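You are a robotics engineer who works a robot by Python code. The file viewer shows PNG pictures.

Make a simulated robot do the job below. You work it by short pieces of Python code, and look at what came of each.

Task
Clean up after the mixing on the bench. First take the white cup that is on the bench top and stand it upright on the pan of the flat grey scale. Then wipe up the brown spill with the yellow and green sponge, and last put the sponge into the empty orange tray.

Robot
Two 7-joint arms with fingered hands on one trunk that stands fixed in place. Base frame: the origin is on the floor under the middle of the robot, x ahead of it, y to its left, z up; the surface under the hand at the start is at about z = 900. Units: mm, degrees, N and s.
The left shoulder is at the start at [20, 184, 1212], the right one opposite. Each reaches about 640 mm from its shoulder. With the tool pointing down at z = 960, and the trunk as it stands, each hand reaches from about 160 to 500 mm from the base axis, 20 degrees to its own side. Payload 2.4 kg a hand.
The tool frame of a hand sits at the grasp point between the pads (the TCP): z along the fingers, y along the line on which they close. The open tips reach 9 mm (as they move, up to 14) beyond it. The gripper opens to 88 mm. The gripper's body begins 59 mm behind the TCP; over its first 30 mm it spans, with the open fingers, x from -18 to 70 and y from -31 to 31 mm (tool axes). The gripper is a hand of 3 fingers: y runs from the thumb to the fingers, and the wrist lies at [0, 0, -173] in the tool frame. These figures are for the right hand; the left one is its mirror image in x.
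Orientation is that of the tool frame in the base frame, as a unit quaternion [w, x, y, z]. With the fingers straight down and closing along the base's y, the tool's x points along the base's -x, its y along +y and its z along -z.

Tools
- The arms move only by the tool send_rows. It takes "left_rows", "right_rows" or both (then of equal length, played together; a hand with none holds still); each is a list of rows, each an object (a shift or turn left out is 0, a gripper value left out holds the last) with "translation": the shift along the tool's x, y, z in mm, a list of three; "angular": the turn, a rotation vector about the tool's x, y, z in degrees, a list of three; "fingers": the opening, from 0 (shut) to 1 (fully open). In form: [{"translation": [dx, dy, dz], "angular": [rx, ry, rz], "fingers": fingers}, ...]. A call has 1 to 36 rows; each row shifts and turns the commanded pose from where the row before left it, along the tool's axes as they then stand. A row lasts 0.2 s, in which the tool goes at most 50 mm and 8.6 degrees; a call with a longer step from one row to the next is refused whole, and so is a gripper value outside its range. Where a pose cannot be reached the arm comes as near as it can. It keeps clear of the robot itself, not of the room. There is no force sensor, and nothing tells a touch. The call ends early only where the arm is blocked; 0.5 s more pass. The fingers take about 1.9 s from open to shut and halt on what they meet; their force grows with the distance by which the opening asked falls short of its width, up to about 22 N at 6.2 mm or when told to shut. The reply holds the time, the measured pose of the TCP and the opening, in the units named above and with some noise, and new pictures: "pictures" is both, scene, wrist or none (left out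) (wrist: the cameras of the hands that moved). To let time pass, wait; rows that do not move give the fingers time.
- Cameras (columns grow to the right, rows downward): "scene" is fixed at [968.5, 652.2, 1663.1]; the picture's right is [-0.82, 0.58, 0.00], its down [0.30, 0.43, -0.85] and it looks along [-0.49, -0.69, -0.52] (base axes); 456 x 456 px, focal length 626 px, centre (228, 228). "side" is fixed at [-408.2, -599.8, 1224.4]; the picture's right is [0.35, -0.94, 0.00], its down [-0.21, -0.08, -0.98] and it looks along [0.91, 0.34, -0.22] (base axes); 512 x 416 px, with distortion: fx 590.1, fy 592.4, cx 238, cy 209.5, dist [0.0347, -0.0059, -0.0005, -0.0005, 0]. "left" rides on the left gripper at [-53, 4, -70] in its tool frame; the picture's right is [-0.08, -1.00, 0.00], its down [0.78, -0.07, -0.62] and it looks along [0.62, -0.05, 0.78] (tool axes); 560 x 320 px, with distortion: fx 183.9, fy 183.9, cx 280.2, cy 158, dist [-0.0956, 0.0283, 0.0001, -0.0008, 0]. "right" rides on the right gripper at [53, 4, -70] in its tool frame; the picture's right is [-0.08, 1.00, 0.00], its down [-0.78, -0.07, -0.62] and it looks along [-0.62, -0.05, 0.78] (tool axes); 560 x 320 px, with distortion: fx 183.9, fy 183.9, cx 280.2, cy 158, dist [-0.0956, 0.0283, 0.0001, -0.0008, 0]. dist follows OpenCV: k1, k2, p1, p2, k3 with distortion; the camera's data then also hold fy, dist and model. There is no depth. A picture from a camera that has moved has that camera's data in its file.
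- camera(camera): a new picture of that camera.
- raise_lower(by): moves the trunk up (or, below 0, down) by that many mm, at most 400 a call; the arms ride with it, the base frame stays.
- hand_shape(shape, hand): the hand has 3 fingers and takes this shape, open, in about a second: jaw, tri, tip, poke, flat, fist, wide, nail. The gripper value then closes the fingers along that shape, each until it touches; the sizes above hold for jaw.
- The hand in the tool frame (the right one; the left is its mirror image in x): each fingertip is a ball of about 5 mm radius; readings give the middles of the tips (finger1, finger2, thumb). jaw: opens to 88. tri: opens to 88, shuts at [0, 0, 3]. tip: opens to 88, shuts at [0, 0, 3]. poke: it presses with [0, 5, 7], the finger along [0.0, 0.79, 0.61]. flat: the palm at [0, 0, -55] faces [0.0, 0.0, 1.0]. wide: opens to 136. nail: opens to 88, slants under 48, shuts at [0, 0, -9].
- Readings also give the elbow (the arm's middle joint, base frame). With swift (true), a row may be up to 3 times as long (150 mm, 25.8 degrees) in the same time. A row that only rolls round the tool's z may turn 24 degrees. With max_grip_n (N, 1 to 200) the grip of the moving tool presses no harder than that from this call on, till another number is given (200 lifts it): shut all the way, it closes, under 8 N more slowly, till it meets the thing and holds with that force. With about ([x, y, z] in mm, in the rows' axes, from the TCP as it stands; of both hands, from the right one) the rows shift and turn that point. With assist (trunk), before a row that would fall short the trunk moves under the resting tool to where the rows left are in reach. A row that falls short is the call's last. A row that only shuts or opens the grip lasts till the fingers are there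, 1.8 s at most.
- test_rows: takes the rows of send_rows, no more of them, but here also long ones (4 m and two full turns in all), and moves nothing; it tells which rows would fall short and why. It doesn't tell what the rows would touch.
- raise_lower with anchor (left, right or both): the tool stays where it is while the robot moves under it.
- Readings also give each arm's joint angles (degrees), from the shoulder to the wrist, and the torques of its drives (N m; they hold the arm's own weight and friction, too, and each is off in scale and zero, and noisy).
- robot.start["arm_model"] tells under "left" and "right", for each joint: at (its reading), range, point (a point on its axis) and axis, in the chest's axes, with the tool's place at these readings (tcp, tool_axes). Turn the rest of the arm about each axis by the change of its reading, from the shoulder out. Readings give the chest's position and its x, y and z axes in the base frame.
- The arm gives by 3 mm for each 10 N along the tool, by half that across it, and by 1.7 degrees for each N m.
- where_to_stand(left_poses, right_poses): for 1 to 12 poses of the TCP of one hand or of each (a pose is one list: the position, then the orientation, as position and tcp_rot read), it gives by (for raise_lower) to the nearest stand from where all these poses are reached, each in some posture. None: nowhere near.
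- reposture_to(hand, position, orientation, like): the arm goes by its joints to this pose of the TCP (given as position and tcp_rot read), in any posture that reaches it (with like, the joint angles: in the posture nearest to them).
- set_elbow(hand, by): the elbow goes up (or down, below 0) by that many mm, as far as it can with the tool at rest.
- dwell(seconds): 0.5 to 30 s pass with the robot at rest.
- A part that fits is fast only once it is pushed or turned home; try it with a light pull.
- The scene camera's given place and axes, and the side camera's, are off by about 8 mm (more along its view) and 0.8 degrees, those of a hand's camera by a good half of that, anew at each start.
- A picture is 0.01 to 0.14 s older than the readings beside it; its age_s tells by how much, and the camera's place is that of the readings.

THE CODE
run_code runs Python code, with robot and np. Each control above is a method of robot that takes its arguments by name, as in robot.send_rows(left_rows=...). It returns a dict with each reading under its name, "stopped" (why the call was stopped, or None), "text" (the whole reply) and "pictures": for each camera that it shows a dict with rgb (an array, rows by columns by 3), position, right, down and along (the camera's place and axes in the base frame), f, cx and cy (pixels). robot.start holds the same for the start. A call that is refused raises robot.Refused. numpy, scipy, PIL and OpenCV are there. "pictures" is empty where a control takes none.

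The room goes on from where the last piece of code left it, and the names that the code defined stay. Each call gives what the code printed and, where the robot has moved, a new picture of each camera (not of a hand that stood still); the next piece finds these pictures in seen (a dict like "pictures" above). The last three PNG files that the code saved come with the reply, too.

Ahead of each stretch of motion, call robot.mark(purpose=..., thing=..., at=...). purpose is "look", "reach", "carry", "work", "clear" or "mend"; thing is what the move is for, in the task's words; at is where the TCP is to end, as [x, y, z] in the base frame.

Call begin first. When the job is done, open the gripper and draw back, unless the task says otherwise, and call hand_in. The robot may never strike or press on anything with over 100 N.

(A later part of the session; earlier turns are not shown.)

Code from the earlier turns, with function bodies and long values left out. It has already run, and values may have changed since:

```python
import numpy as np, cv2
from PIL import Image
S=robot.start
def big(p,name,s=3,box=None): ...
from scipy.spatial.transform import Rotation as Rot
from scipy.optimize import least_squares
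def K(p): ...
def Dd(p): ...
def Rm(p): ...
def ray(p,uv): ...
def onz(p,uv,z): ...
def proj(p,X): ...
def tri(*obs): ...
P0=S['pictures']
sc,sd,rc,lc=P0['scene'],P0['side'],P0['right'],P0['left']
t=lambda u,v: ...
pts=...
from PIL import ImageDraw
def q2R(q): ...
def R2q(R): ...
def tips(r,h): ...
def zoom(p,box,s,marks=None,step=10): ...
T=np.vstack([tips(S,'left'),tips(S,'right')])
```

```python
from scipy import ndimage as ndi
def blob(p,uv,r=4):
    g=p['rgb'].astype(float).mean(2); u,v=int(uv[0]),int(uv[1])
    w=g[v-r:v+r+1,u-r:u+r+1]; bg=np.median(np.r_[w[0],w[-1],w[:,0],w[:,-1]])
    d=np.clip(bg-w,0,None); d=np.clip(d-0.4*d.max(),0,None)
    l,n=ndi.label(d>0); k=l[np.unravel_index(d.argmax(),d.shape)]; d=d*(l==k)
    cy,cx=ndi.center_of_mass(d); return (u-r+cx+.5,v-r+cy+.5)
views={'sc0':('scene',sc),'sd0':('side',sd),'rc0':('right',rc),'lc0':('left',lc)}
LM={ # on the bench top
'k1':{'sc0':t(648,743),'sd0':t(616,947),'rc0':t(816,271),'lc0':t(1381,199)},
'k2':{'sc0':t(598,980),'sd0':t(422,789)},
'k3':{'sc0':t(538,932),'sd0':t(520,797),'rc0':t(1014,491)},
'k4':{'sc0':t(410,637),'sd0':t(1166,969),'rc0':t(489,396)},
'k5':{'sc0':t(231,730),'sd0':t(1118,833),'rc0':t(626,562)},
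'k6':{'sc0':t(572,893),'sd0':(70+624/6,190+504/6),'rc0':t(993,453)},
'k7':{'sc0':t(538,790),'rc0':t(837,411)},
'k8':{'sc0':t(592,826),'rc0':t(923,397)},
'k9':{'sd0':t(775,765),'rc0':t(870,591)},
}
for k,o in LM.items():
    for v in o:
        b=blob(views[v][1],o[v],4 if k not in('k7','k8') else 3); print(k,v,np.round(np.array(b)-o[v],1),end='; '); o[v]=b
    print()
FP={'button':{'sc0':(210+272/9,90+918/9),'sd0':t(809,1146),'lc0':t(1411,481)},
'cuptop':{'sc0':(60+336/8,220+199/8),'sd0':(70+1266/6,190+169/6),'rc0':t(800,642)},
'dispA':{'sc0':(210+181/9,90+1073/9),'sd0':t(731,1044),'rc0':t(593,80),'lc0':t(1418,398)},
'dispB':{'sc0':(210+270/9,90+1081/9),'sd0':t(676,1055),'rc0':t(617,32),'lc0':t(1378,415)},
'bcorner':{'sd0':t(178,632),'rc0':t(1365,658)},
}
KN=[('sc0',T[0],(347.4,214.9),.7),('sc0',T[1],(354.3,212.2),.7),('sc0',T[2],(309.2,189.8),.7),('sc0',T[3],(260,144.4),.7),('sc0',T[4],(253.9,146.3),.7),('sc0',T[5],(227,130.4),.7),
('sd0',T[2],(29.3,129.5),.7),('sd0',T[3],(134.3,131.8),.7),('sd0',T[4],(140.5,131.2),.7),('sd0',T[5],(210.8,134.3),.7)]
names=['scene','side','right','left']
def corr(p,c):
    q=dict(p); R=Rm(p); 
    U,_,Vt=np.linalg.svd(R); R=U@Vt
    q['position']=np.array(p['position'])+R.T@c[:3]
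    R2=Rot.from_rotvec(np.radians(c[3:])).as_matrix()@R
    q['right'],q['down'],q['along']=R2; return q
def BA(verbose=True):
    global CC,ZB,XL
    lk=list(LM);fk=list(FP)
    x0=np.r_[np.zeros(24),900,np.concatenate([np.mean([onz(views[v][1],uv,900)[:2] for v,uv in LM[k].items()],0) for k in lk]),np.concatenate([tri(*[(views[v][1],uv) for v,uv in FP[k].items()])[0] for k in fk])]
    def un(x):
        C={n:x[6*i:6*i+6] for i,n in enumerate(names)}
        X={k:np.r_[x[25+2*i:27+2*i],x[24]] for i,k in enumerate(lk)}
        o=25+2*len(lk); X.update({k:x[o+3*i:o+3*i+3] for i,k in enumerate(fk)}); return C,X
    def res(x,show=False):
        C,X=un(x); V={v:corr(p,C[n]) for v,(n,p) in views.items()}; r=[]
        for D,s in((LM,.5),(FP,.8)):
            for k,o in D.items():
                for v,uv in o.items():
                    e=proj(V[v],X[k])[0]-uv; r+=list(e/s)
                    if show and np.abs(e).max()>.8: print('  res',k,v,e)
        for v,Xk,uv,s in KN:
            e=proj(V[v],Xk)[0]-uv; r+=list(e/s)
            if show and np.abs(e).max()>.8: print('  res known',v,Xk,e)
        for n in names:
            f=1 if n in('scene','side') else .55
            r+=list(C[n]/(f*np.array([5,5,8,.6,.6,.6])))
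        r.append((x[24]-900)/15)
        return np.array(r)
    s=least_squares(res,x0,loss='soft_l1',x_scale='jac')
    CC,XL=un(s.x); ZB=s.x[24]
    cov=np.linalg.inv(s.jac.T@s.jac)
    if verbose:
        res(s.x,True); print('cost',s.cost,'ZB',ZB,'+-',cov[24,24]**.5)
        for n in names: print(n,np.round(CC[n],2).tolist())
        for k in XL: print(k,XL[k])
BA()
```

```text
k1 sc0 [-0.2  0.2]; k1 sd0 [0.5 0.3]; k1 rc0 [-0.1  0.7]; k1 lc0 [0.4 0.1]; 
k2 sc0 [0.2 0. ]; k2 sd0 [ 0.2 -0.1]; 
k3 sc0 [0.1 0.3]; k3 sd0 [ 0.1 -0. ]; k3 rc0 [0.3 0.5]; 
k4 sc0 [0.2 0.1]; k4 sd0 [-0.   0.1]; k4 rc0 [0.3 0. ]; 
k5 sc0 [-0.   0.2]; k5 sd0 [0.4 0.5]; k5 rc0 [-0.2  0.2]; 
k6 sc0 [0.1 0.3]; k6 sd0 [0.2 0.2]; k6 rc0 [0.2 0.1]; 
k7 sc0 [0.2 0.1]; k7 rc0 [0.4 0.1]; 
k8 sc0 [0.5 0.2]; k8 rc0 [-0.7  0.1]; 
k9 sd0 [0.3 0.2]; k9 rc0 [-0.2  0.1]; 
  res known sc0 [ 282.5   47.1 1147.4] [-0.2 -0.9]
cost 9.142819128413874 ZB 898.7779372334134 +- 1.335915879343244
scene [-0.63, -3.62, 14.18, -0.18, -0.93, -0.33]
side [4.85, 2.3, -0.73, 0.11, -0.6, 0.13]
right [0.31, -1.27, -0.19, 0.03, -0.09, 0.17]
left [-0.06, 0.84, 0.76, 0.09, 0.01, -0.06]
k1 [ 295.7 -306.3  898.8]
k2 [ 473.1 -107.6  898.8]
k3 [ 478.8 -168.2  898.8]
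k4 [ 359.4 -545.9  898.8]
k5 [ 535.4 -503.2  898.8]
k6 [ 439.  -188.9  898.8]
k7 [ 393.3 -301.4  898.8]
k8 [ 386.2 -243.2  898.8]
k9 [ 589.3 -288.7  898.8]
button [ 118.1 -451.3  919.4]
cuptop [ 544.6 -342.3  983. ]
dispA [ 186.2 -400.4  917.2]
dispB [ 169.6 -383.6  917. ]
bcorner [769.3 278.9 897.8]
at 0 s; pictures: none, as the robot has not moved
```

```python
def C(p,n): return corr(p,CC[n])
SC,SD,RC,LC=C(sc,'scene'),C(sd,'side'),C(rc,'right'),C(lc,'left')
a=lambda u,v:(60+u/8,220+v/8); b=lambda u,v:(70+u/6,190+v/6)
print('cup rim',[onz(SC,a(*u),983) for u in[(186,205),(488,185),(350,120),(320,279)]],[onz(SD,b(*u),983) for u in[(1135,170),(1397,170)]])
print('cup foot',[onz(SD,b(*u),ZB) for u in[(1166,457),(1356,457),(1262,484)]],[onz(SC,a(*u),ZB) for u in[(340,545)]],onz(RC,(140+645/5,100+398/5),ZB))
tr={'A':((643,526),(888,305),(140+845/5,100+452/5)),'B':((820,768),(594,264),(140+1070/5,100+458/5)),'C':((152,985),(850,160),t(1013,677)),'D':((10,718),(1119,197),t(906,675))}
for k,(u,v,w) in tr.items(): print('tray',k,*tri((SC,a(*u)),(SD,b(*v)),(RC,w)))
sp={'A':((1292,1085),(155,270)),'B':((1296,1300),(85,236)),'C':((832,1298),(342,193)),'D':((847,1085),(418,230))}
for k,(u,v) in sp.items(): print('sponge',k,*tri((SC,a(*u)),(SD,b(*v))))
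# top view
def top(p,z,box=(50,750,-650,150),s=2):
    xs=np.arange(box[1],box[0],-1/s); ys=np.arange(box[3],box[2],-1/s)
    Y,X=np.meshgrid(ys,xs); Pw=np.c_[X.ravel(),Y.ravel(),np.full(X.size,z)]
    c=(Pw-p['position'])@Rm(p).T; n=c[:,:2]/np.maximum(c[:,2:],1e-3); r2=(n**2).sum(1); D=Dd(p)
    k=1+D[0]*r2+D[1]*r2**2
    u=(n[:,0]*k+2*D[2]*n[:,0]*n[:,1]+D[3]*(r2+2*n[:,0]**2))*p['f']+p['cx']-.5; v=(n[:,1]*k+D[2]*(r2+2*n[:,1]**2)+2*D[3]*n[:,0]*n[:,1])*p.get('fy',p['f'])+p['cy']-.5
    im=Image.fromarray(cv2.remap(p['rgb'],u.reshape(X.shape).astype('f4'),v.reshape(X.shape).astype('f4'),cv2.INTER_CUBIC))
    d=ImageDraw.Draw(im)
    for x in range((box[0]//50+1)*50,box[1],50):
        for y in range((box[2]//50+1)*50,box[3],50):
            px,py=(box[3]-y)*s,(box[1]-x)*s
            d.line([(px-3,py),(px+3,py)],fill='cyan');d.line([(px,py-3),(px,py+3)],fill='cyan')
            if x%100==0 and y%100==0: d.text((px+3,py+3),f'{x},{y}',fill='blue')
    return im
top(SC,ZB).save('a.png'); top(SC,917,(50,400,-650,-300),3).save('b.png'); top(SC,929,(460,660,-80,120),5).save('c.png')
```

```text
cup rim [array([ 576.1, -361.5,  983. ]), array([ 511.6, -325.9,  983. ]), array([ 525.5, -373.4,  983. ]), array([ 564.1, -312.4,  983. ])] [array([ 532.9, -306.7,  983. ]), array([ 559.6, -377. ,  983. ])]
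cup foot [array([ 531.7, -317.6,  898.8]), array([ 551.1, -369.3,  898.8]), array([ 518.1, -350.3,  898.8])] [array([ 564.5, -319.8,  898.8])] [ 516.7 -337.8  898.8]
tray A [ 521.5 -237.9  937.5] [1.7, 3.2, 3.7]
tray B [ 535.6 -132.6  937.8] [0.1, 0.0, 0.1]
tray C [ 686.8 -154.2  937.7] [0.1, 1.2, 1.2]
tray D [ 673.8 -257.4  936.6] [0.5, 1.3, 1.2]
sponge A [505.4   4.8 930.1] [1.1, 1.1]
sponge B [539.5  53.3 928.1] [1.1, 1.1]
sponge C [614.2   1.  929.9] [0.1, 0.1]
sponge D [579.9 -47.9 930.3] [0.7, 0.7]
at 0 s; pictures: a.png, b.png, c.png
```

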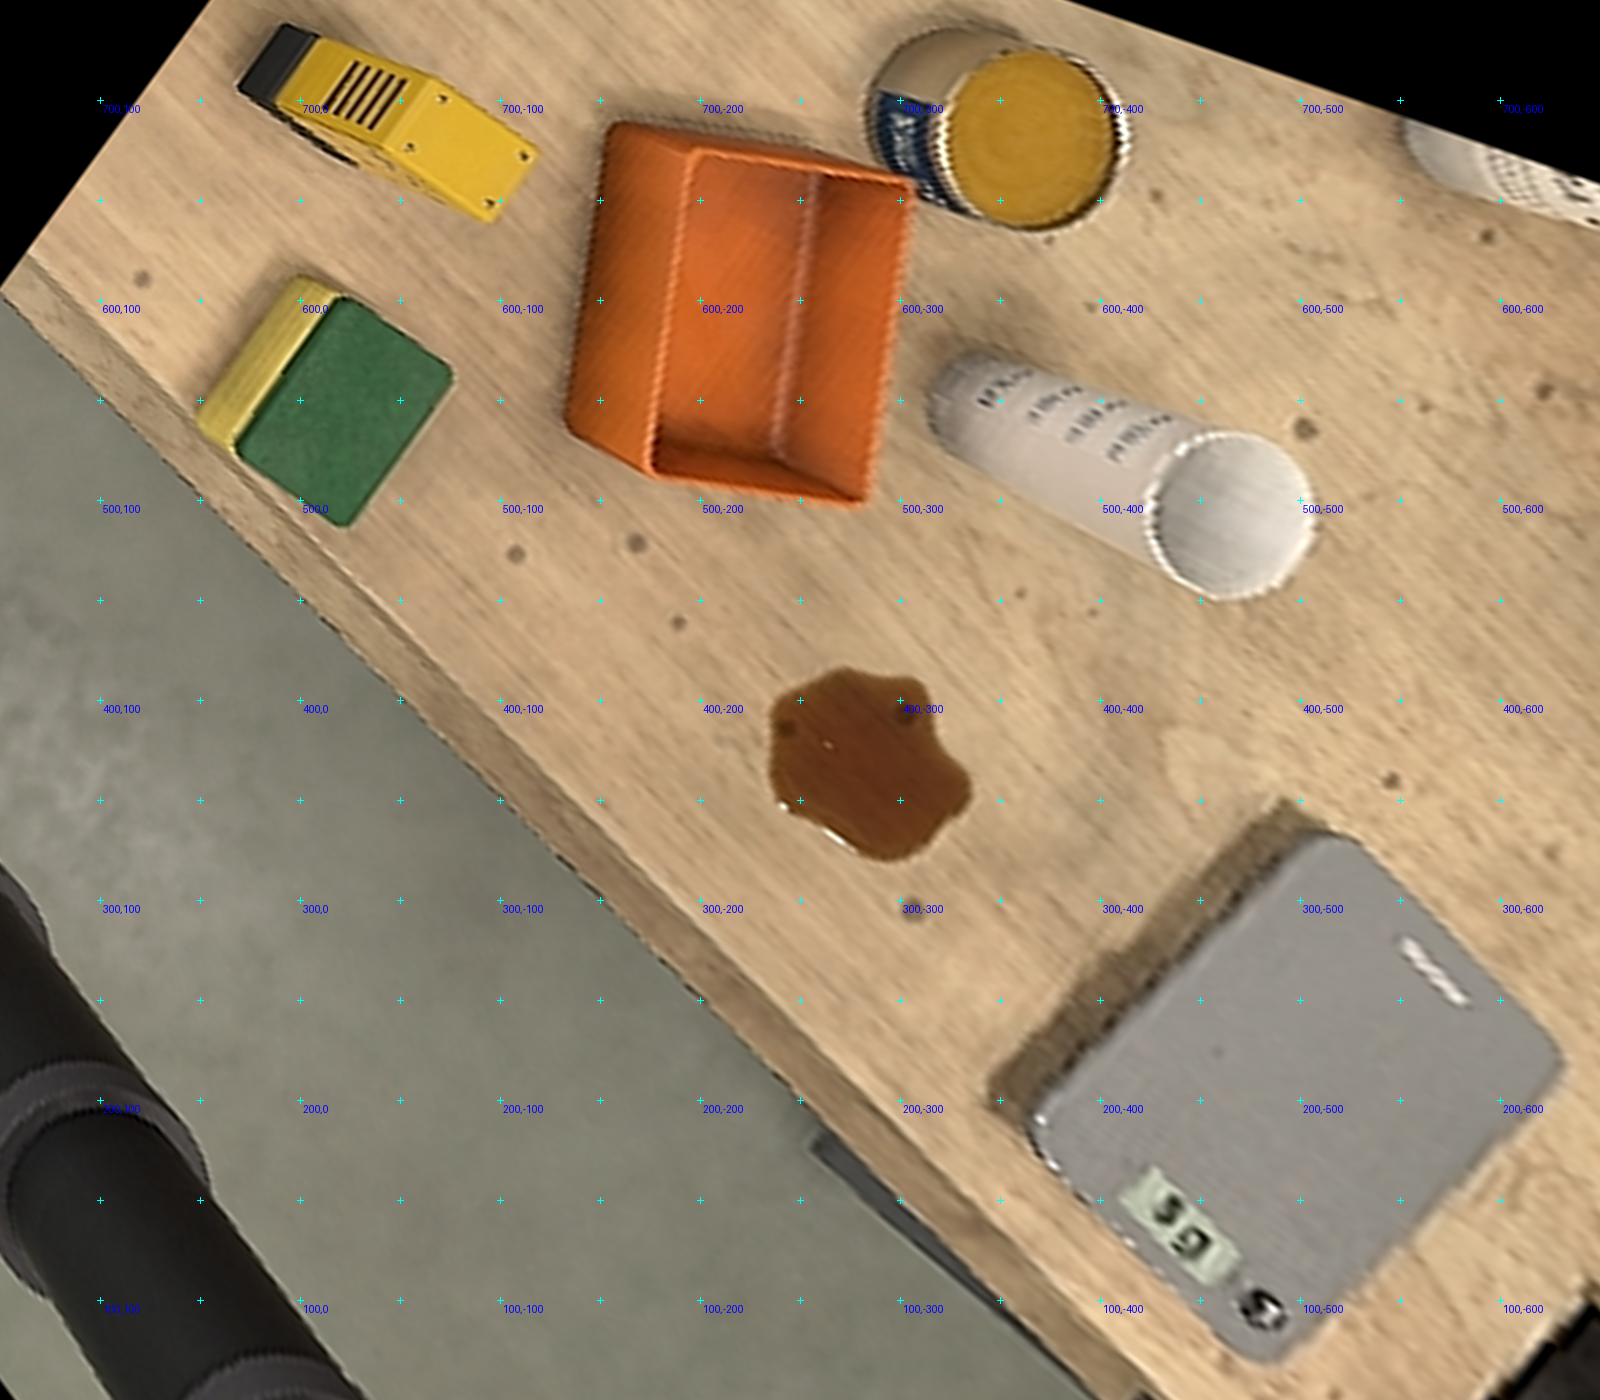

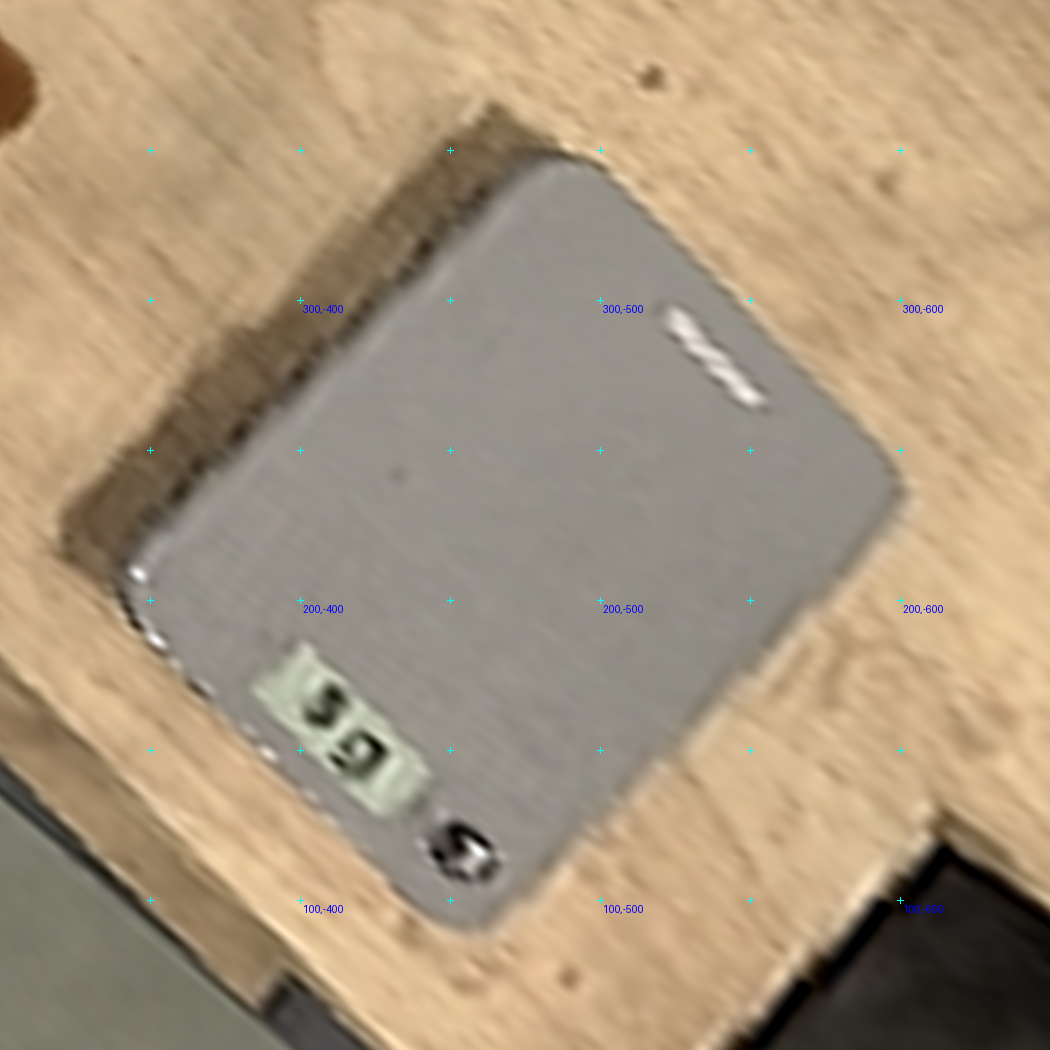

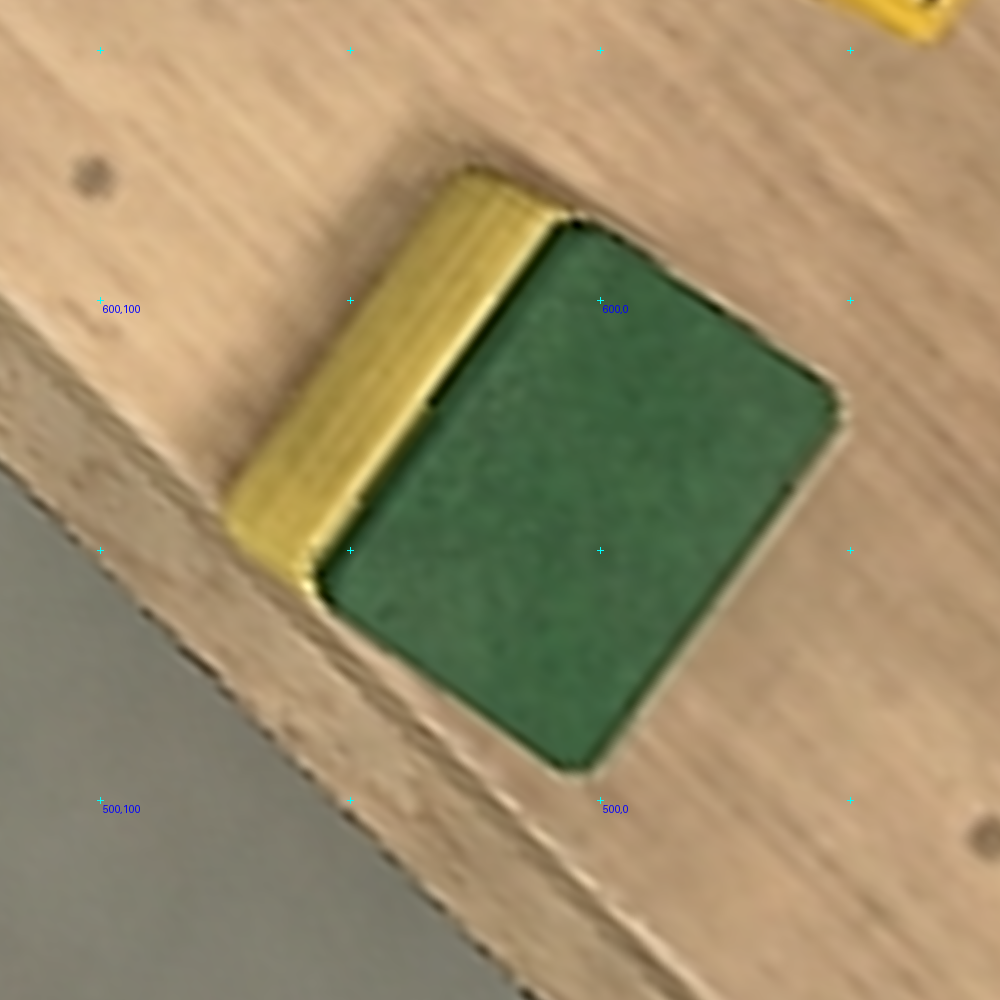

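```python
AM=S['arm_model']
def fk(h,q,zc=1212.3):
    m=AM[h]; R=np.eye(3); p=np.zeros(3); pts=[]
    for i in range(7):
        ax=np.array(m['axis'][i]);ax=ax/np.linalg.norm(ax); pt=np.array(m['point'][i])
        pts.append(R@pt+p)
        Ri=Rot.from_rotvec(ax*np.radians(q[i]-m['at'][i])).as_matrix()
        p=p+R@(pt-Ri@pt); R=R@Ri
    o=np.array([0.2,0.1,zc])
    return R@np.array(m['tcp'])+p+o, R@np.array(m['tool_axes']).T, np.array(pts)+o
for e in (2,5,10,15,20,25,30,40,60,90,120,144):
    q=list(AM['right']['at']);q[3]=e; _,_,P=fk('right',q); print(e,np.linalg.norm(P[5]-P[1]).round(1),end='; ')
print()
def ori(az,tilt,hand='right'):
    a,th=np.radians(az),np.radians(tilt)
    z=np.array([np.sin(th)*np.cos(a),np.sin(th)*np.sin(a),-np.cos(th)])
    y=np.array([np.sin(a),-np.cos(a),0])*(1 if hand=='right' else -1)
    return np.c_[np.cross(y,z),y,z]
def pose(p,R): return [float(v) for v in p]+[float(v) for v in R2q(R)]
for az,tl in[(-35,55),(-25,60),(-20,55),(-20,60),(-15,50),(-15,55),(-10,45),(-10,50),(-5,45)]:
    r=robot.where_to_stand(right_poses=[pose([540,14,921],ori(az,tl))])
    w=np.array([540,14,921])-173*ori(az,tl)[:,2]
    print(az,tl,np.hypot(w[0]-20,w[1]+184).round(),w[2].round(),r['text'])
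print(robot.where_to_stand(right_poses=[pose([541,-342,950],ori(-17,60)),pose([232,-484,968],ori(-50,60))]))
zoom(sd,(120,20,230,145),10).save('a.png')
```

```text
2 461.0; 5 462.0; 10 462.9; 15 463.0; 20 462.2; 25 460.6; 30 458.0; 40 450.3; 60 424.8; 90 362.6; 120 275.9; 144 192.8; 
-35 55 491.0 1020.0 by: None
-25 60 465.0 1008.0 by: None
-20 55 459.0 1020.0 by: None
-20 60 454.0 1008.0 by: None
-15 50 456.0 1032.0 by: None
-15 55 449.0 1020.0 by: None
-10 45 456.0 1043.0 by: None
-10 50 448.0 1032.0 by: None
-5 45 450.0 1043.0 by: None
{'stopped': None, 'text': 'by: -200.0', 'by': -200.0, 'pictures': {}}
at 0 s; pictures: scene, side, a.png
```

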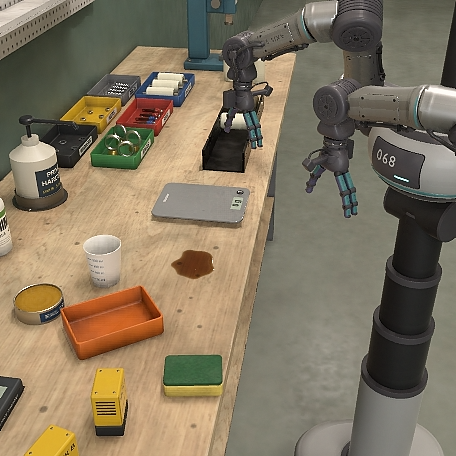

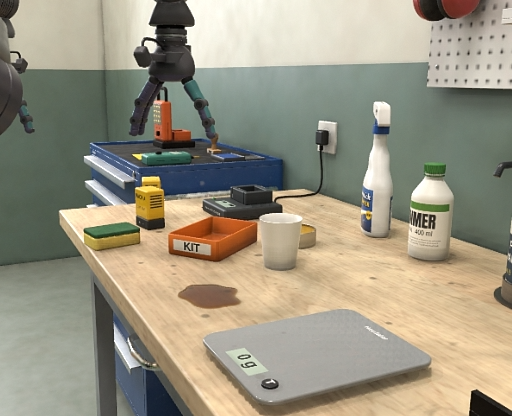

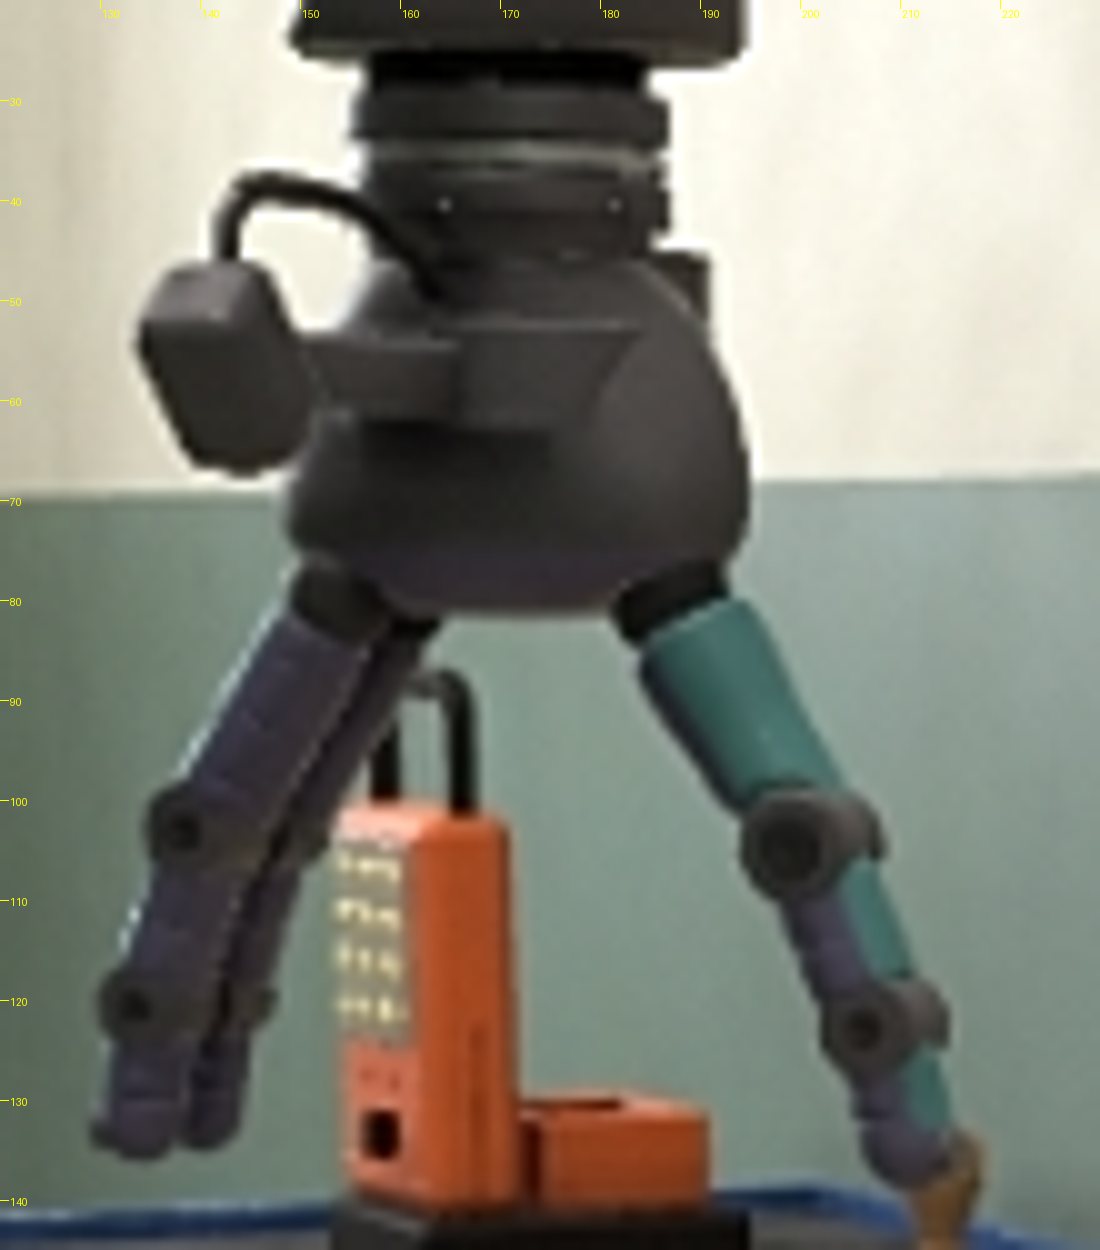

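```python
def wts(p,az,tl,h='right'):
    return robot.where_to_stand(**{h+'_poses':[pose(p,ori(az,tl,h))]})['by']
def wd(p,az,tl,h='right'):
    w=np.array(p)-173*ori(az,tl)[:,2]; return np.hypot(w[0]-20,w[1]-(184 if h=='left' else -184)).round()
for az,tl in[(-10,60),(-10,70),(0,50),(0,60),(10,50),(20,45),(20,60)]:
    print('R sponge',az,tl,wd([540,14,921],az,tl),wts([540,14,921],az,tl))
for az,tl in[(-35,40),(-35,45),(-35,50),(-35,60)]:
    print('L sponge',az,tl,wd([548,11,921],az,tl,'left'),wts([548,11,921],az,tl,'left'))
for az,tl in[(-8,35),(-8,40),(-8,45),(-8,50),(-8,60)]:
    print('R tray',az,tl,wd([575,-192,925],az,tl),wts([575,-192,925],az,tl))
for az,tl in[(-17,35),(-17,45),(-17,60)]:
    print('R cup',az,tl,wd([541,-342,955],az,tl),wts([541,-342,955],az,tl))
```

```text
R sponge -10 60 435.0 None
R sponge -10 70 425.0 -200.0
R sponge 0 50 435.0 -200.0
R sponge 0 60 420.0 -100.0
R sponge 10 50 427.0 -200.0
R sponge 20 45 434.0 -200.0
R sponge 20 60 407.0 -200.0
L sponge -35 40 450.0 None
L sponge -35 45 440.0 None
L sponge -35 50 431.0 -200.0
L sponge -35 60 415.0 -200.0
R tray -8 35 457.0 None
R tray -8 40 445.0 None
R tray -8 45 434.0 -100.0
R tray -8 50 424.0 -200.0
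R tray -8 60 407.0 -200.0
R cup -17 35 445.0 None
R cup -17 45 422.0 -100.0
R cup -17 60 395.0 -200.0
at 0 s; pictures: scene, side
```

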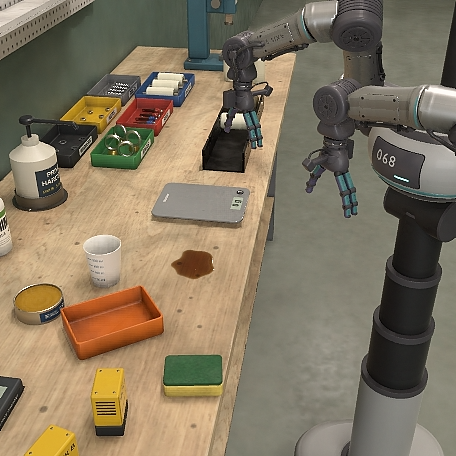

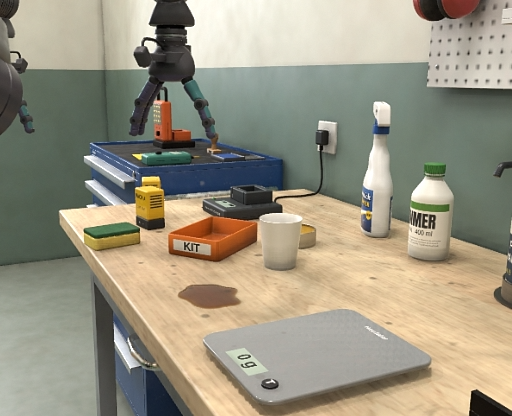

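```python
def rel(p0,R0,p1,R1,f=None):
    r={'translation':[float(v) for v in R0.T@(np.array(p1)-p0)],'angular':[float(v) for v in np.degrees(Rot.from_matrix(R0.T@R1).as_rotvec())]}
    if f is not None: r['fingers']=float(f)
    return r
def rows_of(p0,R0,path):
    rows=[];p0=np.array(p0,float)
    for w in path:
        rows.append(rel(p0,R0,*w)); p0,R0=np.array(w[0],float),w[1]
    return rows
pR=np.array(S['right_position']);RR=q2R(S['right_tcp_rot'])
pL=np.array(S['left_position']);RL=q2R(S['left_tcp_rot'])
# straight reach test
path=[([x,-250,1050],RR) for x in (400,440,450,460,465,470,475,480,490)]
print([round(np.linalg.norm(np.array(w[0])+[0,0,173]-[20,-184,1212])) for w in path])
print(robot.test_rows(right_rows=rows_of(pR,RR,path))['text'])
for sgn in(1,-1):
    R1=RR@Rot.from_euler('z',sgn*90,degrees=True).as_matrix()
    path=[([320,-290,1120],R1),([400,-300,1060],ori(-17,30)),([480,-324,1000],ori(-17,60)),([541,-342,955],ori(-17,60))]
    print(sgn,robot.test_rows(right_rows=rows_of(pR,RR,path)))
```

```text
[386, 425, 435, 445, 450, 455, 460, 465, 475]
right hand would fall short: row 9 (row 9: the arm is stretched; short by 13.0 mm and 0.0 degrees; no clear posture reaches the last pose from here; it does with the tool turned by [21.0, -21.0, 0.0] degrees about the base axes; with assist the robot looks for a place from which the rows are in reach)
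right fingertips at the last pose, as now bent (base frame): [[483.0, -201.0, 1047.0], [499.0, -201.0, 1047.0], [491.0, -300.0, 1048.0]]
1 {'stopped': None, 'text': 'right hand would fall short: row 2, 3 (row 2: joint 2, 7 at its end (1 is at the shoulder); short by 28.0 mm and 30.0 degrees; another posture of the arm reaches the last pose; with assist the robot looks for a place from which the rows are in reach)\nright fingertips at the last pose, as now bent (base frame): [[535.0, -391.0, 961.0], [527.0, -388.0, 947.0], [559.0, -295.0, 955.0]]', 'right hand would fall short': 'row 2, 3 (row 2: joint 2, 7 at its end (1 is at the shoulder); short by 28.0 mm and 30.0 degrees; another posture of the arm reaches the last pose; with assist the robot looks for a place from which the rows are in reach)', 'right fingertips at the last pose, as now bent (base frame)': [[535.0, -391.0, 961.0], [527.0, -388.0, 947.0], [559.0, -295.0, 955.0]], 'pictures': {}}
-1 {'stopped': None, 'text': 'right hand would fall short: row 3, 4 (row 3: joint 5 at its end (1 is at the shoulder); short by 7.0 mm and 2.0 degrees; another posture of the arm reaches the last pose; with assist the robot looks for a place from which the rows are in reach)\nright fingertips at the last pose, as now bent (base frame): [[535.0, -391.0, 961.0], [527.0, -388.0, 947.0], [559.0, -295.0, 955.0]]', 'right hand would fall short': 'row 3, 4 (row 3: joint 5 at its end (1 is at the shoulder); short by 7.0 mm and 2.0 degrees; another posture of the arm reaches the last pose; with assist the robot looks for a place from which the rows are in reach)', 'right fingertips at the last pose, as now bent (base frame)': [[535.0, -391.0, 961.0], [527.0, -388.0, 947.0], [559.0, -295.0, 955.0]], 'pictures': {}}
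at 0 s; pictures: scene, side
```

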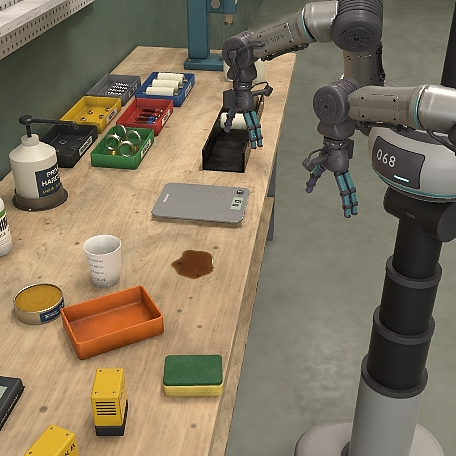

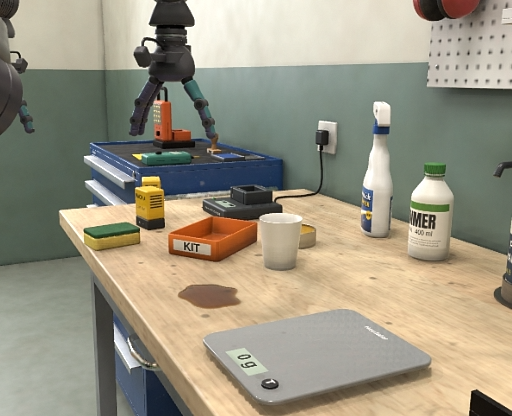

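```python
def rv(ax,a):
    K_=np.array([[0,-ax[2],ax[1]],[ax[2],0,-ax[0]],[-ax[1],ax[0],0]]); return np.eye(3)+np.sin(a)*K_+(1-np.cos(a))*K_@K_
MOD={h:(np.array(AM[h]['axis'])/np.linalg.norm(AM[h]['axis'],axis=1)[:,None],np.array(AM[h]['point']),np.array(AM[h]['at']),np.array(AM[h]['range'])) for h in AM}
def fkj(h,q,zc):
    AX,PT,AT,_=MOD[h]; R=np.eye(3);p=np.array([0.2,0.1,zc]);pts=[];axs=[]
    for i in range(7):
        pts.append(R@PT[i]+p);axs.append(R@AX[i]); Ri=rv(AX[i],np.radians(q[i]-AT[i])); p=p+R@(PT[i]-Ri@PT[i]);R=R@Ri
    x=R@np.array(AM[h]['tcp'])+p; pts=np.array(pts);axs=np.array(axs)
    return x,R@np.array(AM[h]['tool_axes']).T,pts,np.vstack([np.cross(axs,x-pts).T,axs.T*200])
def ik(h,p,R,q0,zc,it=60):
    q=np.array(q0,float);rg=MOD[h][3]
    for _ in range(it):
        x,Rc,pts,J=fkj(h,q,zc); e=np.r_[p-x,200*Rot.from_matrix(R@Rc.T).as_rotvec()]
        if np.linalg.norm(e)<.2: break
        e2=e*min(1,80/np.linalg.norm(e))
        q=np.clip(q+np.degrees(J.T@np.linalg.solve(J@J.T+50*np.eye(6),e2)),rg[:,0],rg[:,1])
    return q,np.linalg.norm(e),pts
def swivel(pts):
    s,e,w=pts[1],pts[3],pts[5];n=(w-s)/np.linalg.norm(w-s);v=e-s-n*((e-s)@n);up=np.array([0,0,1])-n*n[2];up/=np.linalg.norm(up);rt=np.cross(n,up)
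    return np.degrees(np.arctan2(v@rt,v@up))
rng=np.random.default_rng(0)
def sols(h,p,R,zc,n=120):
    rg=MOD[h][3];out={}
    for _ in range(n):
        q,e,pts=ik(h,np.array(p,float),R,rng.uniform(rg[:,0],rg[:,1]),zc)
        if e<.5: out[(int(np.round(swivel(pts)/30)),int(q[5]>0),int(q[1]>90))]=(q,pts)
    for k in sorted(out,key=lambda k:(k[2],k[1],k[0])):
        if k[2]==0: print('  sw',round(swivel(out[k][1])),out[k][0].round().astype(int),'elbow',out[k][1][3].round())
for nm,p,az,tl,zc in[('cup',[541,-342,950],-17,60,1120),('scale',[232,-484,968],-45,60,1120),('sponge',[540,14,921],-15,55,1070),('wipe',[360,-280,919],0,55,1120),('tray',[575,-192,925],5,55,1120)]:
    print(nm); sols('right',p,ori(az,tl),zc)
```

```text
cup
  sw -47 [102  -8 -46  72 151 -28 -18] elbow [ 258. -169. 1152.]
  sw -33 [107  -2 -34  72 156 -24 -35] elbow [ 256. -190. 1169.]
  sw 18 [ 113   26    8   72 -164  -21 -122] elbow [ 230. -284. 1182.]
  sw 57 [ 101   45   48   72 -150  -31 -172] elbow [ 203. -339. 1137.]
  sw 86 [  78   51   89   72 -151  -40  162] elbow [ 187. -353. 1084.]
  sw 120 [  52   43  137   72 -159  -49  134] elbow [ 179. -335. 1020.]
  sw -155 [  48   -2 -147   72  -10   54 -109] elbow [ 212. -191.  976.]
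  sw -113 [  66  -16 -109   72  -23   47 -140] elbow [ 240. -141. 1033.]
  sw -85 [  83  -18  -81   72  -29   39 -162] elbow [ 253. -136. 1086.]
  sw -57 [ 98 -12 -54  72 -30  31 172] elbow [ 258. -157. 1137.]
  sw -34 [107  -2 -34  72 -24  24 145] elbow [ 256. -190. 1169.]
  sw 11 [114  22   3  72  11  20  69] elbow [ 234. -272. 1185.]
  sw 37 [109  36  26  72  26  25  30] elbow [ 217. -315. 1165.]
  sw 47 [106  41  36  72  29  28  19] elbow [ 210. -328. 1152.]
  sw 101 [ 65  49 112  72  26  44 -31] elbow [ 182. -350. 1055.]
  sw 113 [ 56  46 128  72  23  47 -40] elbow [ 179. -342. 1033.]
scale
  sw -55 [112  10 -61 133 160 -75 -36] elbow [ 240. -247. 1193.]
  sw -20 [139  27 -53 133 160 -64 -69] elbow [ 166. -312. 1263.]
  sw 153 [ -16   23 -126  133 -160  -78  106] elbow [ -24. -296.  912.]
  sw -131 [  46   -5  -97  134   -1   91 -145] elbow [ 196. -191.  956.]
  sw -103 [  71   -4  -82  133  -11   88 -172] elbow [ 247. -192. 1040.]
  sw -65 [103   6 -64 134 -19  79 153] elbow [ 252. -231. 1164.]
  sw -18 [140  28 -53 133 -20  63 110] elbow [ 162. -314. 1264.]
  sw 0 [155  38 -53 133 -17  58  91] elbow [ 109. -346. 1274.]
  sw 16 [170  46 -55 133 -12  54  74] elbow [  61. -371. 1267.]
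  sw 109 [ -54   46 -124  134   20   63  -34] elbow [ -93. -371. 1018.]
  sw 166 [  -6   16 -123  134   17   82  -87] elbow [  12. -271.  896.]
sponge
  sw 111 [  77  -14  105   38 -164  -70  164] elbow [ 242. -103. 1026.]
  sw 159 [ 65 -22 147  38 156 -69 147] elbow [224. -80. 998.]
  sw 32 [100 -21  36  38  82  51   3] elbow [ 237.  -82. 1087.]
  sw 66 [ 91 -15  65  38  53  62  -2] elbow [ 245. -100. 1065.]
  sw 89 [ 84 -13  86  38  34  67  -9] elbow [ 246. -105. 1045.]
  sw 130 [ 71 -16 122  38   0  71 -23] elbow [ 236.  -96. 1012.]
  sw 144 [ 68 -19 133  38 -11  71 -27] elbow [ 231.  -90. 1004.]
wipe
  sw -166 [  10   -9 -147  130 -163  -87   59] elbow [  82. -161.  889.]
  sw -162 [  12  -12 -145  130 -164  -88   56] elbow [  89. -151.  892.]
  sw -55 [105 -22 -45 130 158 -81 -42] elbow [ 246. -114. 1163.]
  sw -39 [115 -10 -34 130 155 -74 -56] elbow [ 245. -157. 1201.]
  sw 3 [130  23 -15 130 156 -57 -95] elbow [ 203. -284. 1240.]
  sw 22 [ 134   40   -7  130  161  -50 -116] elbow [ 169. -340. 1227.]
  sw -166 [  10   -9 -147  130   17   87 -121] elbow [  82. -161.  889.]
  sw -163 [  11  -11 -146  130   16   88 -123] elbow [  87. -154.  891.]
  sw -58 [104 -23 -47 130 -22  81 141] elbow [ 245. -108. 1157.]
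  sw -32 [118  -6 -30 130 -26  72 118] elbow [ 242. -174. 1213.]
  sw -9 [127  13 -20 130 -26  62  97] elbow [ 220. -247. 1238.]
  sw 44 [135  59   2 130  -9  46  38] elbow [ 127. -388. 1190.]
  sw 73 [101  83  50 130   8  45  -1] elbow [  73. -419. 1113.]
  sw 88 [ 10  80 147 130  15  48 -19] elbow [  51. -417. 1069.]
tray
  sw -50 [ 96 -19 -46  60 133 -30  -3] elbow [ 253. -126. 1128.]
  sw -41 [ 99 -15 -37  60 132 -26 -10] elbow [ 255. -136. 1138.]
  sw 11 [105   8   9  60 164  -8 -88] elbow [ 256. -213. 1158.]
  sw 39 [ 100   20   35   60 -138  -13 -172] elbow [ 250. -253. 1139.]
  sw 53 [  95   25   49   60 -132  -18  169] elbow [ 246. -268. 1124.]
  sw 80 [  82   31   79   60 -133  -29  145] elbow [ 236. -285. 1086.]
  sw 118 [  62   28  123   60 -145  -42  120] elbow [ 223. -275. 1028.]
  sw 142 [  53   20  147   60 -154  -48  105] elbow [ 217. -251. 1000.]
  sw -145 [  53  -14 -147   60   -9   53 -121] elbow [ 222. -142.  997.]
  sw -121 [  62  -22 -123   60  -20   50 -137] elbow [ 230. -116. 1024.]
  sw -65 [  90  -23  -62   60  -42   35 -172] elbow [ 249. -112. 1107.]
  sw -43 [ 99 -16 -39  60 -48  27 172] elbow [ 255. -133. 1136.]
  sw 1 [106   3   0  60 -35  11 119] elbow [ 257. -197. 1159.]
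  sw 19 [104  12  16  60   8   8  60] elbow [ 255. -226. 1154.]
  sw 57 [ 93  27  54  60  49  20 -16] elbow [ 244. -272. 1118.]
  sw 88 [ 78  31  88  60  45  31 -40] elbow [ 233. -286. 1074.]
  sw 129 [ 57  24 135  60  31  45 -67] elbow [ 220. -265. 1013.]
  sw 142 [ 53  19 147  60  26  48 -75] elbow [ 218. -251. 1000.]
at 0 s; pictures: none, as the robot has not moved
```

```python
def ik_sw(h,p,R,sw,q0,zc):
    rg=MOD[h][3]
    def r(q):
        x,Rc,pts,_=fkj(h,q,zc); return np.r_[x-p,200*Rot.from_matrix(Rc@R.T).as_rotvec(),.2*(swivel(pts)-sw)]
    s=least_squares(r,np.clip(q0,rg[:,0]+.1,rg[:,1]-.1),bounds=(rg[:,0],rg[:,1])); return s.x,np.linalg.norm(s.fun[:6]),fkj(h,s.x,zc)[2]
CUP=np.array([544.,-343]); AZC=-12; dC=np.array([np.cos(np.radians(AZC)),np.sin(np.radians(AZC))])
pre=np.r_[CUP-85*dC,985]
q1,e,pts=ik_sw('right',pre,ori(AZC,58),50,[106,41,36,72,29,28,19],1062); print(q1,e,pts[3])
q0=np.array(S['right_joint angles'])
for s in np.linspace(0,1,9):
    x,R,pts,_=fkj('right',q0+(q1-q0)*s,1062); print(round(s,2),x,R[:,2].round(2).tolist(),'elbow',pts[3])
# finger capsule model
def finger_pts(opening):
    A0=np.radians([31,22.6,11]);A1=np.radians([11,-27,-50]);L=np.array([34.1,22.9,14.3])
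    f=lambda s:np.vstack([[20.6,-61],np.array([20.6,-61])+np.cumsum(np.c_[L*np.sin(A0+(A1-A0)*s),L*np.cos(A0+(A1-A0)*s)],0)])
    ss=np.linspace(-.5,1,151); s=ss[np.argmin([abs(f(s)[-1,0]-5.5-opening/2) for s in ss])]; J=f(s); out=[]
    for x,sg in((8,1),(-8,1),(0,-1)):
        P=[]
        for i,r in enumerate((7,6,5.5)):
            for u in np.linspace(0,1,8):
                y,z=J[i]+(J[i+1]-J[i])*u; P.append([x,sg*y,z,r])
        out.append(np.array(P))
    return out
def sd_box(X,c,az,half):
    Rz=Rot.from_euler('z',az,degrees=True).as_matrix(); d=np.abs((X-c)@Rz)-half
    return np.linalg.norm(np.maximum(d,0),axis=1)+np.minimum(d.max(1),0)
def sd_cup(X):
    r=np.linalg.norm(X[:,:2]-CUP,axis=1)-(27.5+10*(np.clip(X[:,2],899,983)-899)/84); h=X[:,2]-983
    return np.where(h>0,np.hypot(np.maximum(r,0),h),r)
def clear(p,R,op,sdf):
    o=[]
    for F in finger_pts(op):
        d=sdf(p+F[:,:3]@R.T)-F[:,3]; o.append((round(float(d.min()),1),round(float(F[d.argmin(),2]))))
    return o
for back in(0,3,6):
    p=np.r_[CUP-back*dC,952]; print('cup',back,[clear(p,ori(AZC,58),op,sd_cup) for op in(88,68)])
SP=np.array([559.7,2.8,914.5]); sps=lambda X:sd_box(X,SP,-35,np.array([47.5,31.5,15.5]))
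for az,tl in[(-15,52),(-18,55),(-20,58)]:
  for al,lat in[(-20,2),(-20,5),(-12,3),(-12,6)]:
    p=np.r_[SP[:2]+al*np.array([.819,-.574])+lat*np.array([.574,.819]),921]
    print('sp',az,tl,al,lat,p,wd(p,az,tl),clear(p,ori(az,tl),88,sps))
```

```text
[145.   50.2  16.4 106.5  40.5  33.2   7.8] 2.7409508163559516e-13 [ 131.5 -363.2 1178.1]
0.0 [ 242.7 -287.4 1008.7] [-0.0, 0.0, -1.0] elbow [ 136.9 -107.3 1258. ]
0.12 [ 310.2 -252.5  989.9] [0.29, 0.26, -0.92] elbow [ 146.9 -142.2 1262.3]
0.25 [ 371.  -228.9  995.5] [0.56, 0.41, -0.72] elbow [ 154.2 -177.5 1261.8]
0.38 [ 420.6 -226.6 1014.3] [0.78, 0.41, -0.47] elbow [ 158.6 -212.7 1256.9]
0.5 [ 455.2 -246.3 1031.6] [0.93, 0.27, -0.26] elbow [ 159.8 -246.9 1247.8]
0.62 [ 473.2 -278.8 1035.9] [0.98, 0.05, -0.18] elbow [ 157.7 -279.6 1235. ]
0.75 [ 476.6 -309.7 1024.2] [0.96, -0.15, -0.23] elbow [ 152.3 -310.3 1218.8]
0.88 [ 470.3 -326.7 1002.9] [0.9, -0.23, -0.38] elbow [ 143.6 -338.3 1199.7]
1.0 [ 460.9 -325.3  985. ] [0.83, -0.18, -0.53] elbow [ 131.5 -363.2 1178.1]
cup 0 [[(0.4, -36), (7.3, -32), (3.8, -36)], [(-2.0, -18), (1.3, 4), (0.1, -14)]]
cup 3 [[(2.2, -36), (9.1, -20), (5.7, -32)], [(-1.1, -14), (1.4, 6), (0.5, 2)]]
cup 6 [[(4.1, -32), (10.6, -17), (7.6, -32)], [(-0.3, 2), (1.6, 6), (0.5, 6)]]
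sp -15 52 -20 2 [544.5  15.9 921. ] 458.0 [(5.1, 3), (6.3, -36), (0.8, -20)]
sp -15 52 -20 5 [546.2  18.4 921. ] 461.0 [(2.1, 3), (3.5, -32), (3.2, -23)]
sp -15 52 -12 3 [551.6  12.1 921. ] 462.0 [(4.1, 3), (5.4, -32), (0.9, -23)]
sp -15 52 -12 6 [553.3  14.6 921. ] 465.0 [(1.1, 3), (2.6, -32), (3.0, -26)]
sp -18 55 -20 2 [544.5  15.9 921. ] 460.0 [(6.4, 3), (4.7, -36), (1.0, -23)]
sp -18 55 -20 5 [546.2  18.4 921. ] 462.0 [(3.4, 3), (2.1, -36), (3.5, -23)]
sp -18 55 -12 3 [551.6  12.1 921. ] 464.0 [(5.4, 3), (3.8, -36), (1.2, -26)]
sp -18 55 -12 6 [553.3  14.6 921. ] 466.0 [(2.4, 3), (1.3, -36), (2.8, -32)]
sp -20 58 -20 2 [544.5  15.9 921. ] 460.0 [(7.1, 3), (3.1, -40), (1.0, -23)]
sp -20 58 -20 5 [546.2  18.4 921. ] 463.0 [(4.1, 3), (0.6, -36), (3.5, -26)]
sp -20 58 -12 3 [551.6  12.1 921. ] 464.0 [(6.1, 3), (2.2, -40), (0.9, -26)]
sp -20 58 -12 6 [553.3  14.6 921. ] 467.0 [(3.1, 3), (-0.2, -36), (2.0, -32)]
at 0 s; pictures: none, as the robot has not moved
```

```python
RCUP=ori(AZC,58); GC=np.r_[CUP-5*dC,952]; pre=GC-95*RCUP[:,2]
q1,e,pts=ik_sw('right',pre,RCUP,50,q1,1057); print(pre,q1,e)
robot.mark(purpose='reach',thing='white cup',at=[float(v) for v in GC])
r=robot.raise_lower(by=-155); print(r['stopped'],r['right_position'],r['chest position'])
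r=robot.reposture_to(hand='right',position=[float(v) for v in pre],orientation=[float(v) for v in R2q(RCUP)],like=[float(v) for v in q1])
print(r['text'])
```

```text
[ 460.3 -325.2 1002.3] [149.4  49.   15.4 106.1  48.   32.4   1.8] 3.0552931636913014e-12
None [243.4, -288.2, 1003.2] [-0.0, 0.5, 1059.4]
t: 6.1
left_position: [276.8, -0.6, 994.9]
left_tcp_rot: [0.001, 0.0, 1.0, 0.0]
left_opening: 87.9
left_shape: jaw
left_fingertips: [[-7.8, 48.5, 2.6], [7.5, 49.1, 3.4], [0.0, -49.9, 3.4]]
left_joint angles: [126.9, 12.6, 75.1, 100.4, 124.9, 79.4, -10.3]
left_joint torques: [4.8, 0.72, 2.99, -2.04, -0.03, -0.01, 0.01]
left_elbow: [214.3, 208.6, 1193.3]
right_position: [459.9, -326.0, 1000.8]
right_tcp_rot: [0.051, 0.87, -0.094, 0.481]
right_opening: 88.4
right_shape: jaw
right_fingertips: [[8.2, 49.3, 3.8], [-8.4, 48.3, 4.1], [0.2, -50.0, 3.3]]
right_joint angles: [150.2, 47.0, 13.5, 106.0, 48.0, 31.0, 4.0]
right_joint torques: [5.22, -4.19, 1.88, -1.59, -0.1, -0.06, -0.04]
right_elbow: [124.8, -354.1, 1187.7]
trunk travel left (down, up): [-270.0, 560.0]
chest position: [-0.4, -0.4, 1055.3]
chest axes: [[1.0, 0.0, -0.0003], [0.0, 1.0, 0.0], [0.0003, 0.0, 1.0]]
at 6 s; pictures: scene, right, left, side
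```

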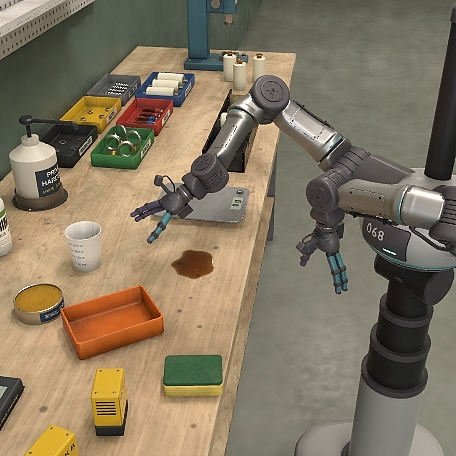

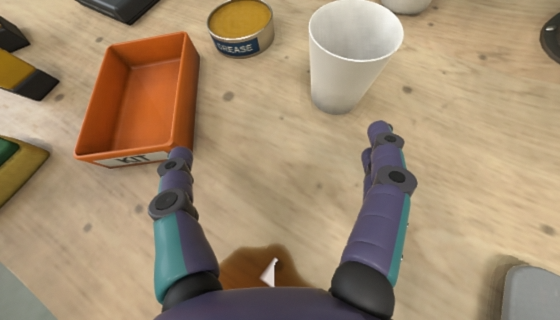

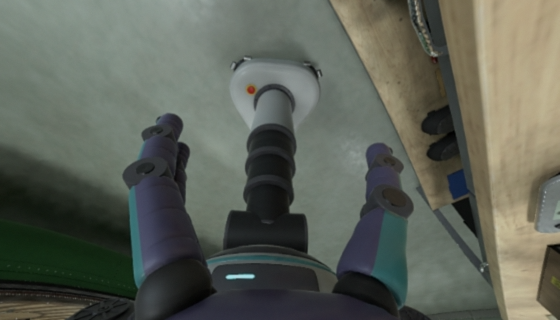

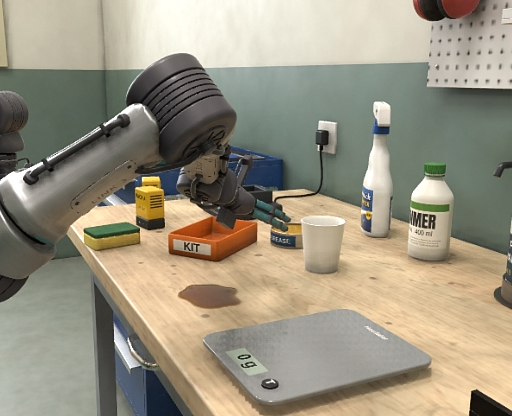

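```python
P1=dict(seen); r1=r
SC1,SD1,RC1=C(P1['scene'],'scene'),C(P1['side'],'side'),C(P1['right'],'right')
def cupmarks(c,z0=ZB):
    an=np.linspace(0,2*np.pi,24,endpoint=False)
    return np.vstack([np.c_[c[0]+37.5*np.cos(an),c[1]+37.5*np.sin(an),np.full(24,z0+84.2)],np.c_[c[0]+27.5*np.cos(an),c[1]+27.5*np.sin(an),np.full(24,z0)]])
X,e=tri((SC1,(83,231)),(SD1,(324,220.5)),(RC1,(356,27)));print(X,e)
zoom(RC1,(0,0,560,320),3,proj(RC1,np.vstack([cupmarks(X)]+[XL[k] for k in LM])),20).save('a.png')
im=Image.new('RGB',(1600,800)); im.paste(zoom(SC1,(45,200,125,280),10,proj(SC1,cupmarks(X))),(0,0)); im.paste(zoom(SD1,(284,200,364,280),10,proj(SD1,cupmarks(X))),(800,0)); im.save('b.png')
d=lambda A,B:np.clip(np.abs(A['rgb'].astype(int)-B['rgb'])*3,0,255).astype('u1')
im=Image.new('RGB',(968,456)); im.paste(Image.fromarray(d(P1['scene'],sc)),(0,0)); im.paste(Image.fromarray(d(P1['side'],sd)),(456,0)); im.resize((1936,912)).save('c.png')
```

```text
[ 554.7 -412.8  983.9] [2.1, 2.0, 1.9]
at 6 s; pictures: a.png, b.png, c.png
```

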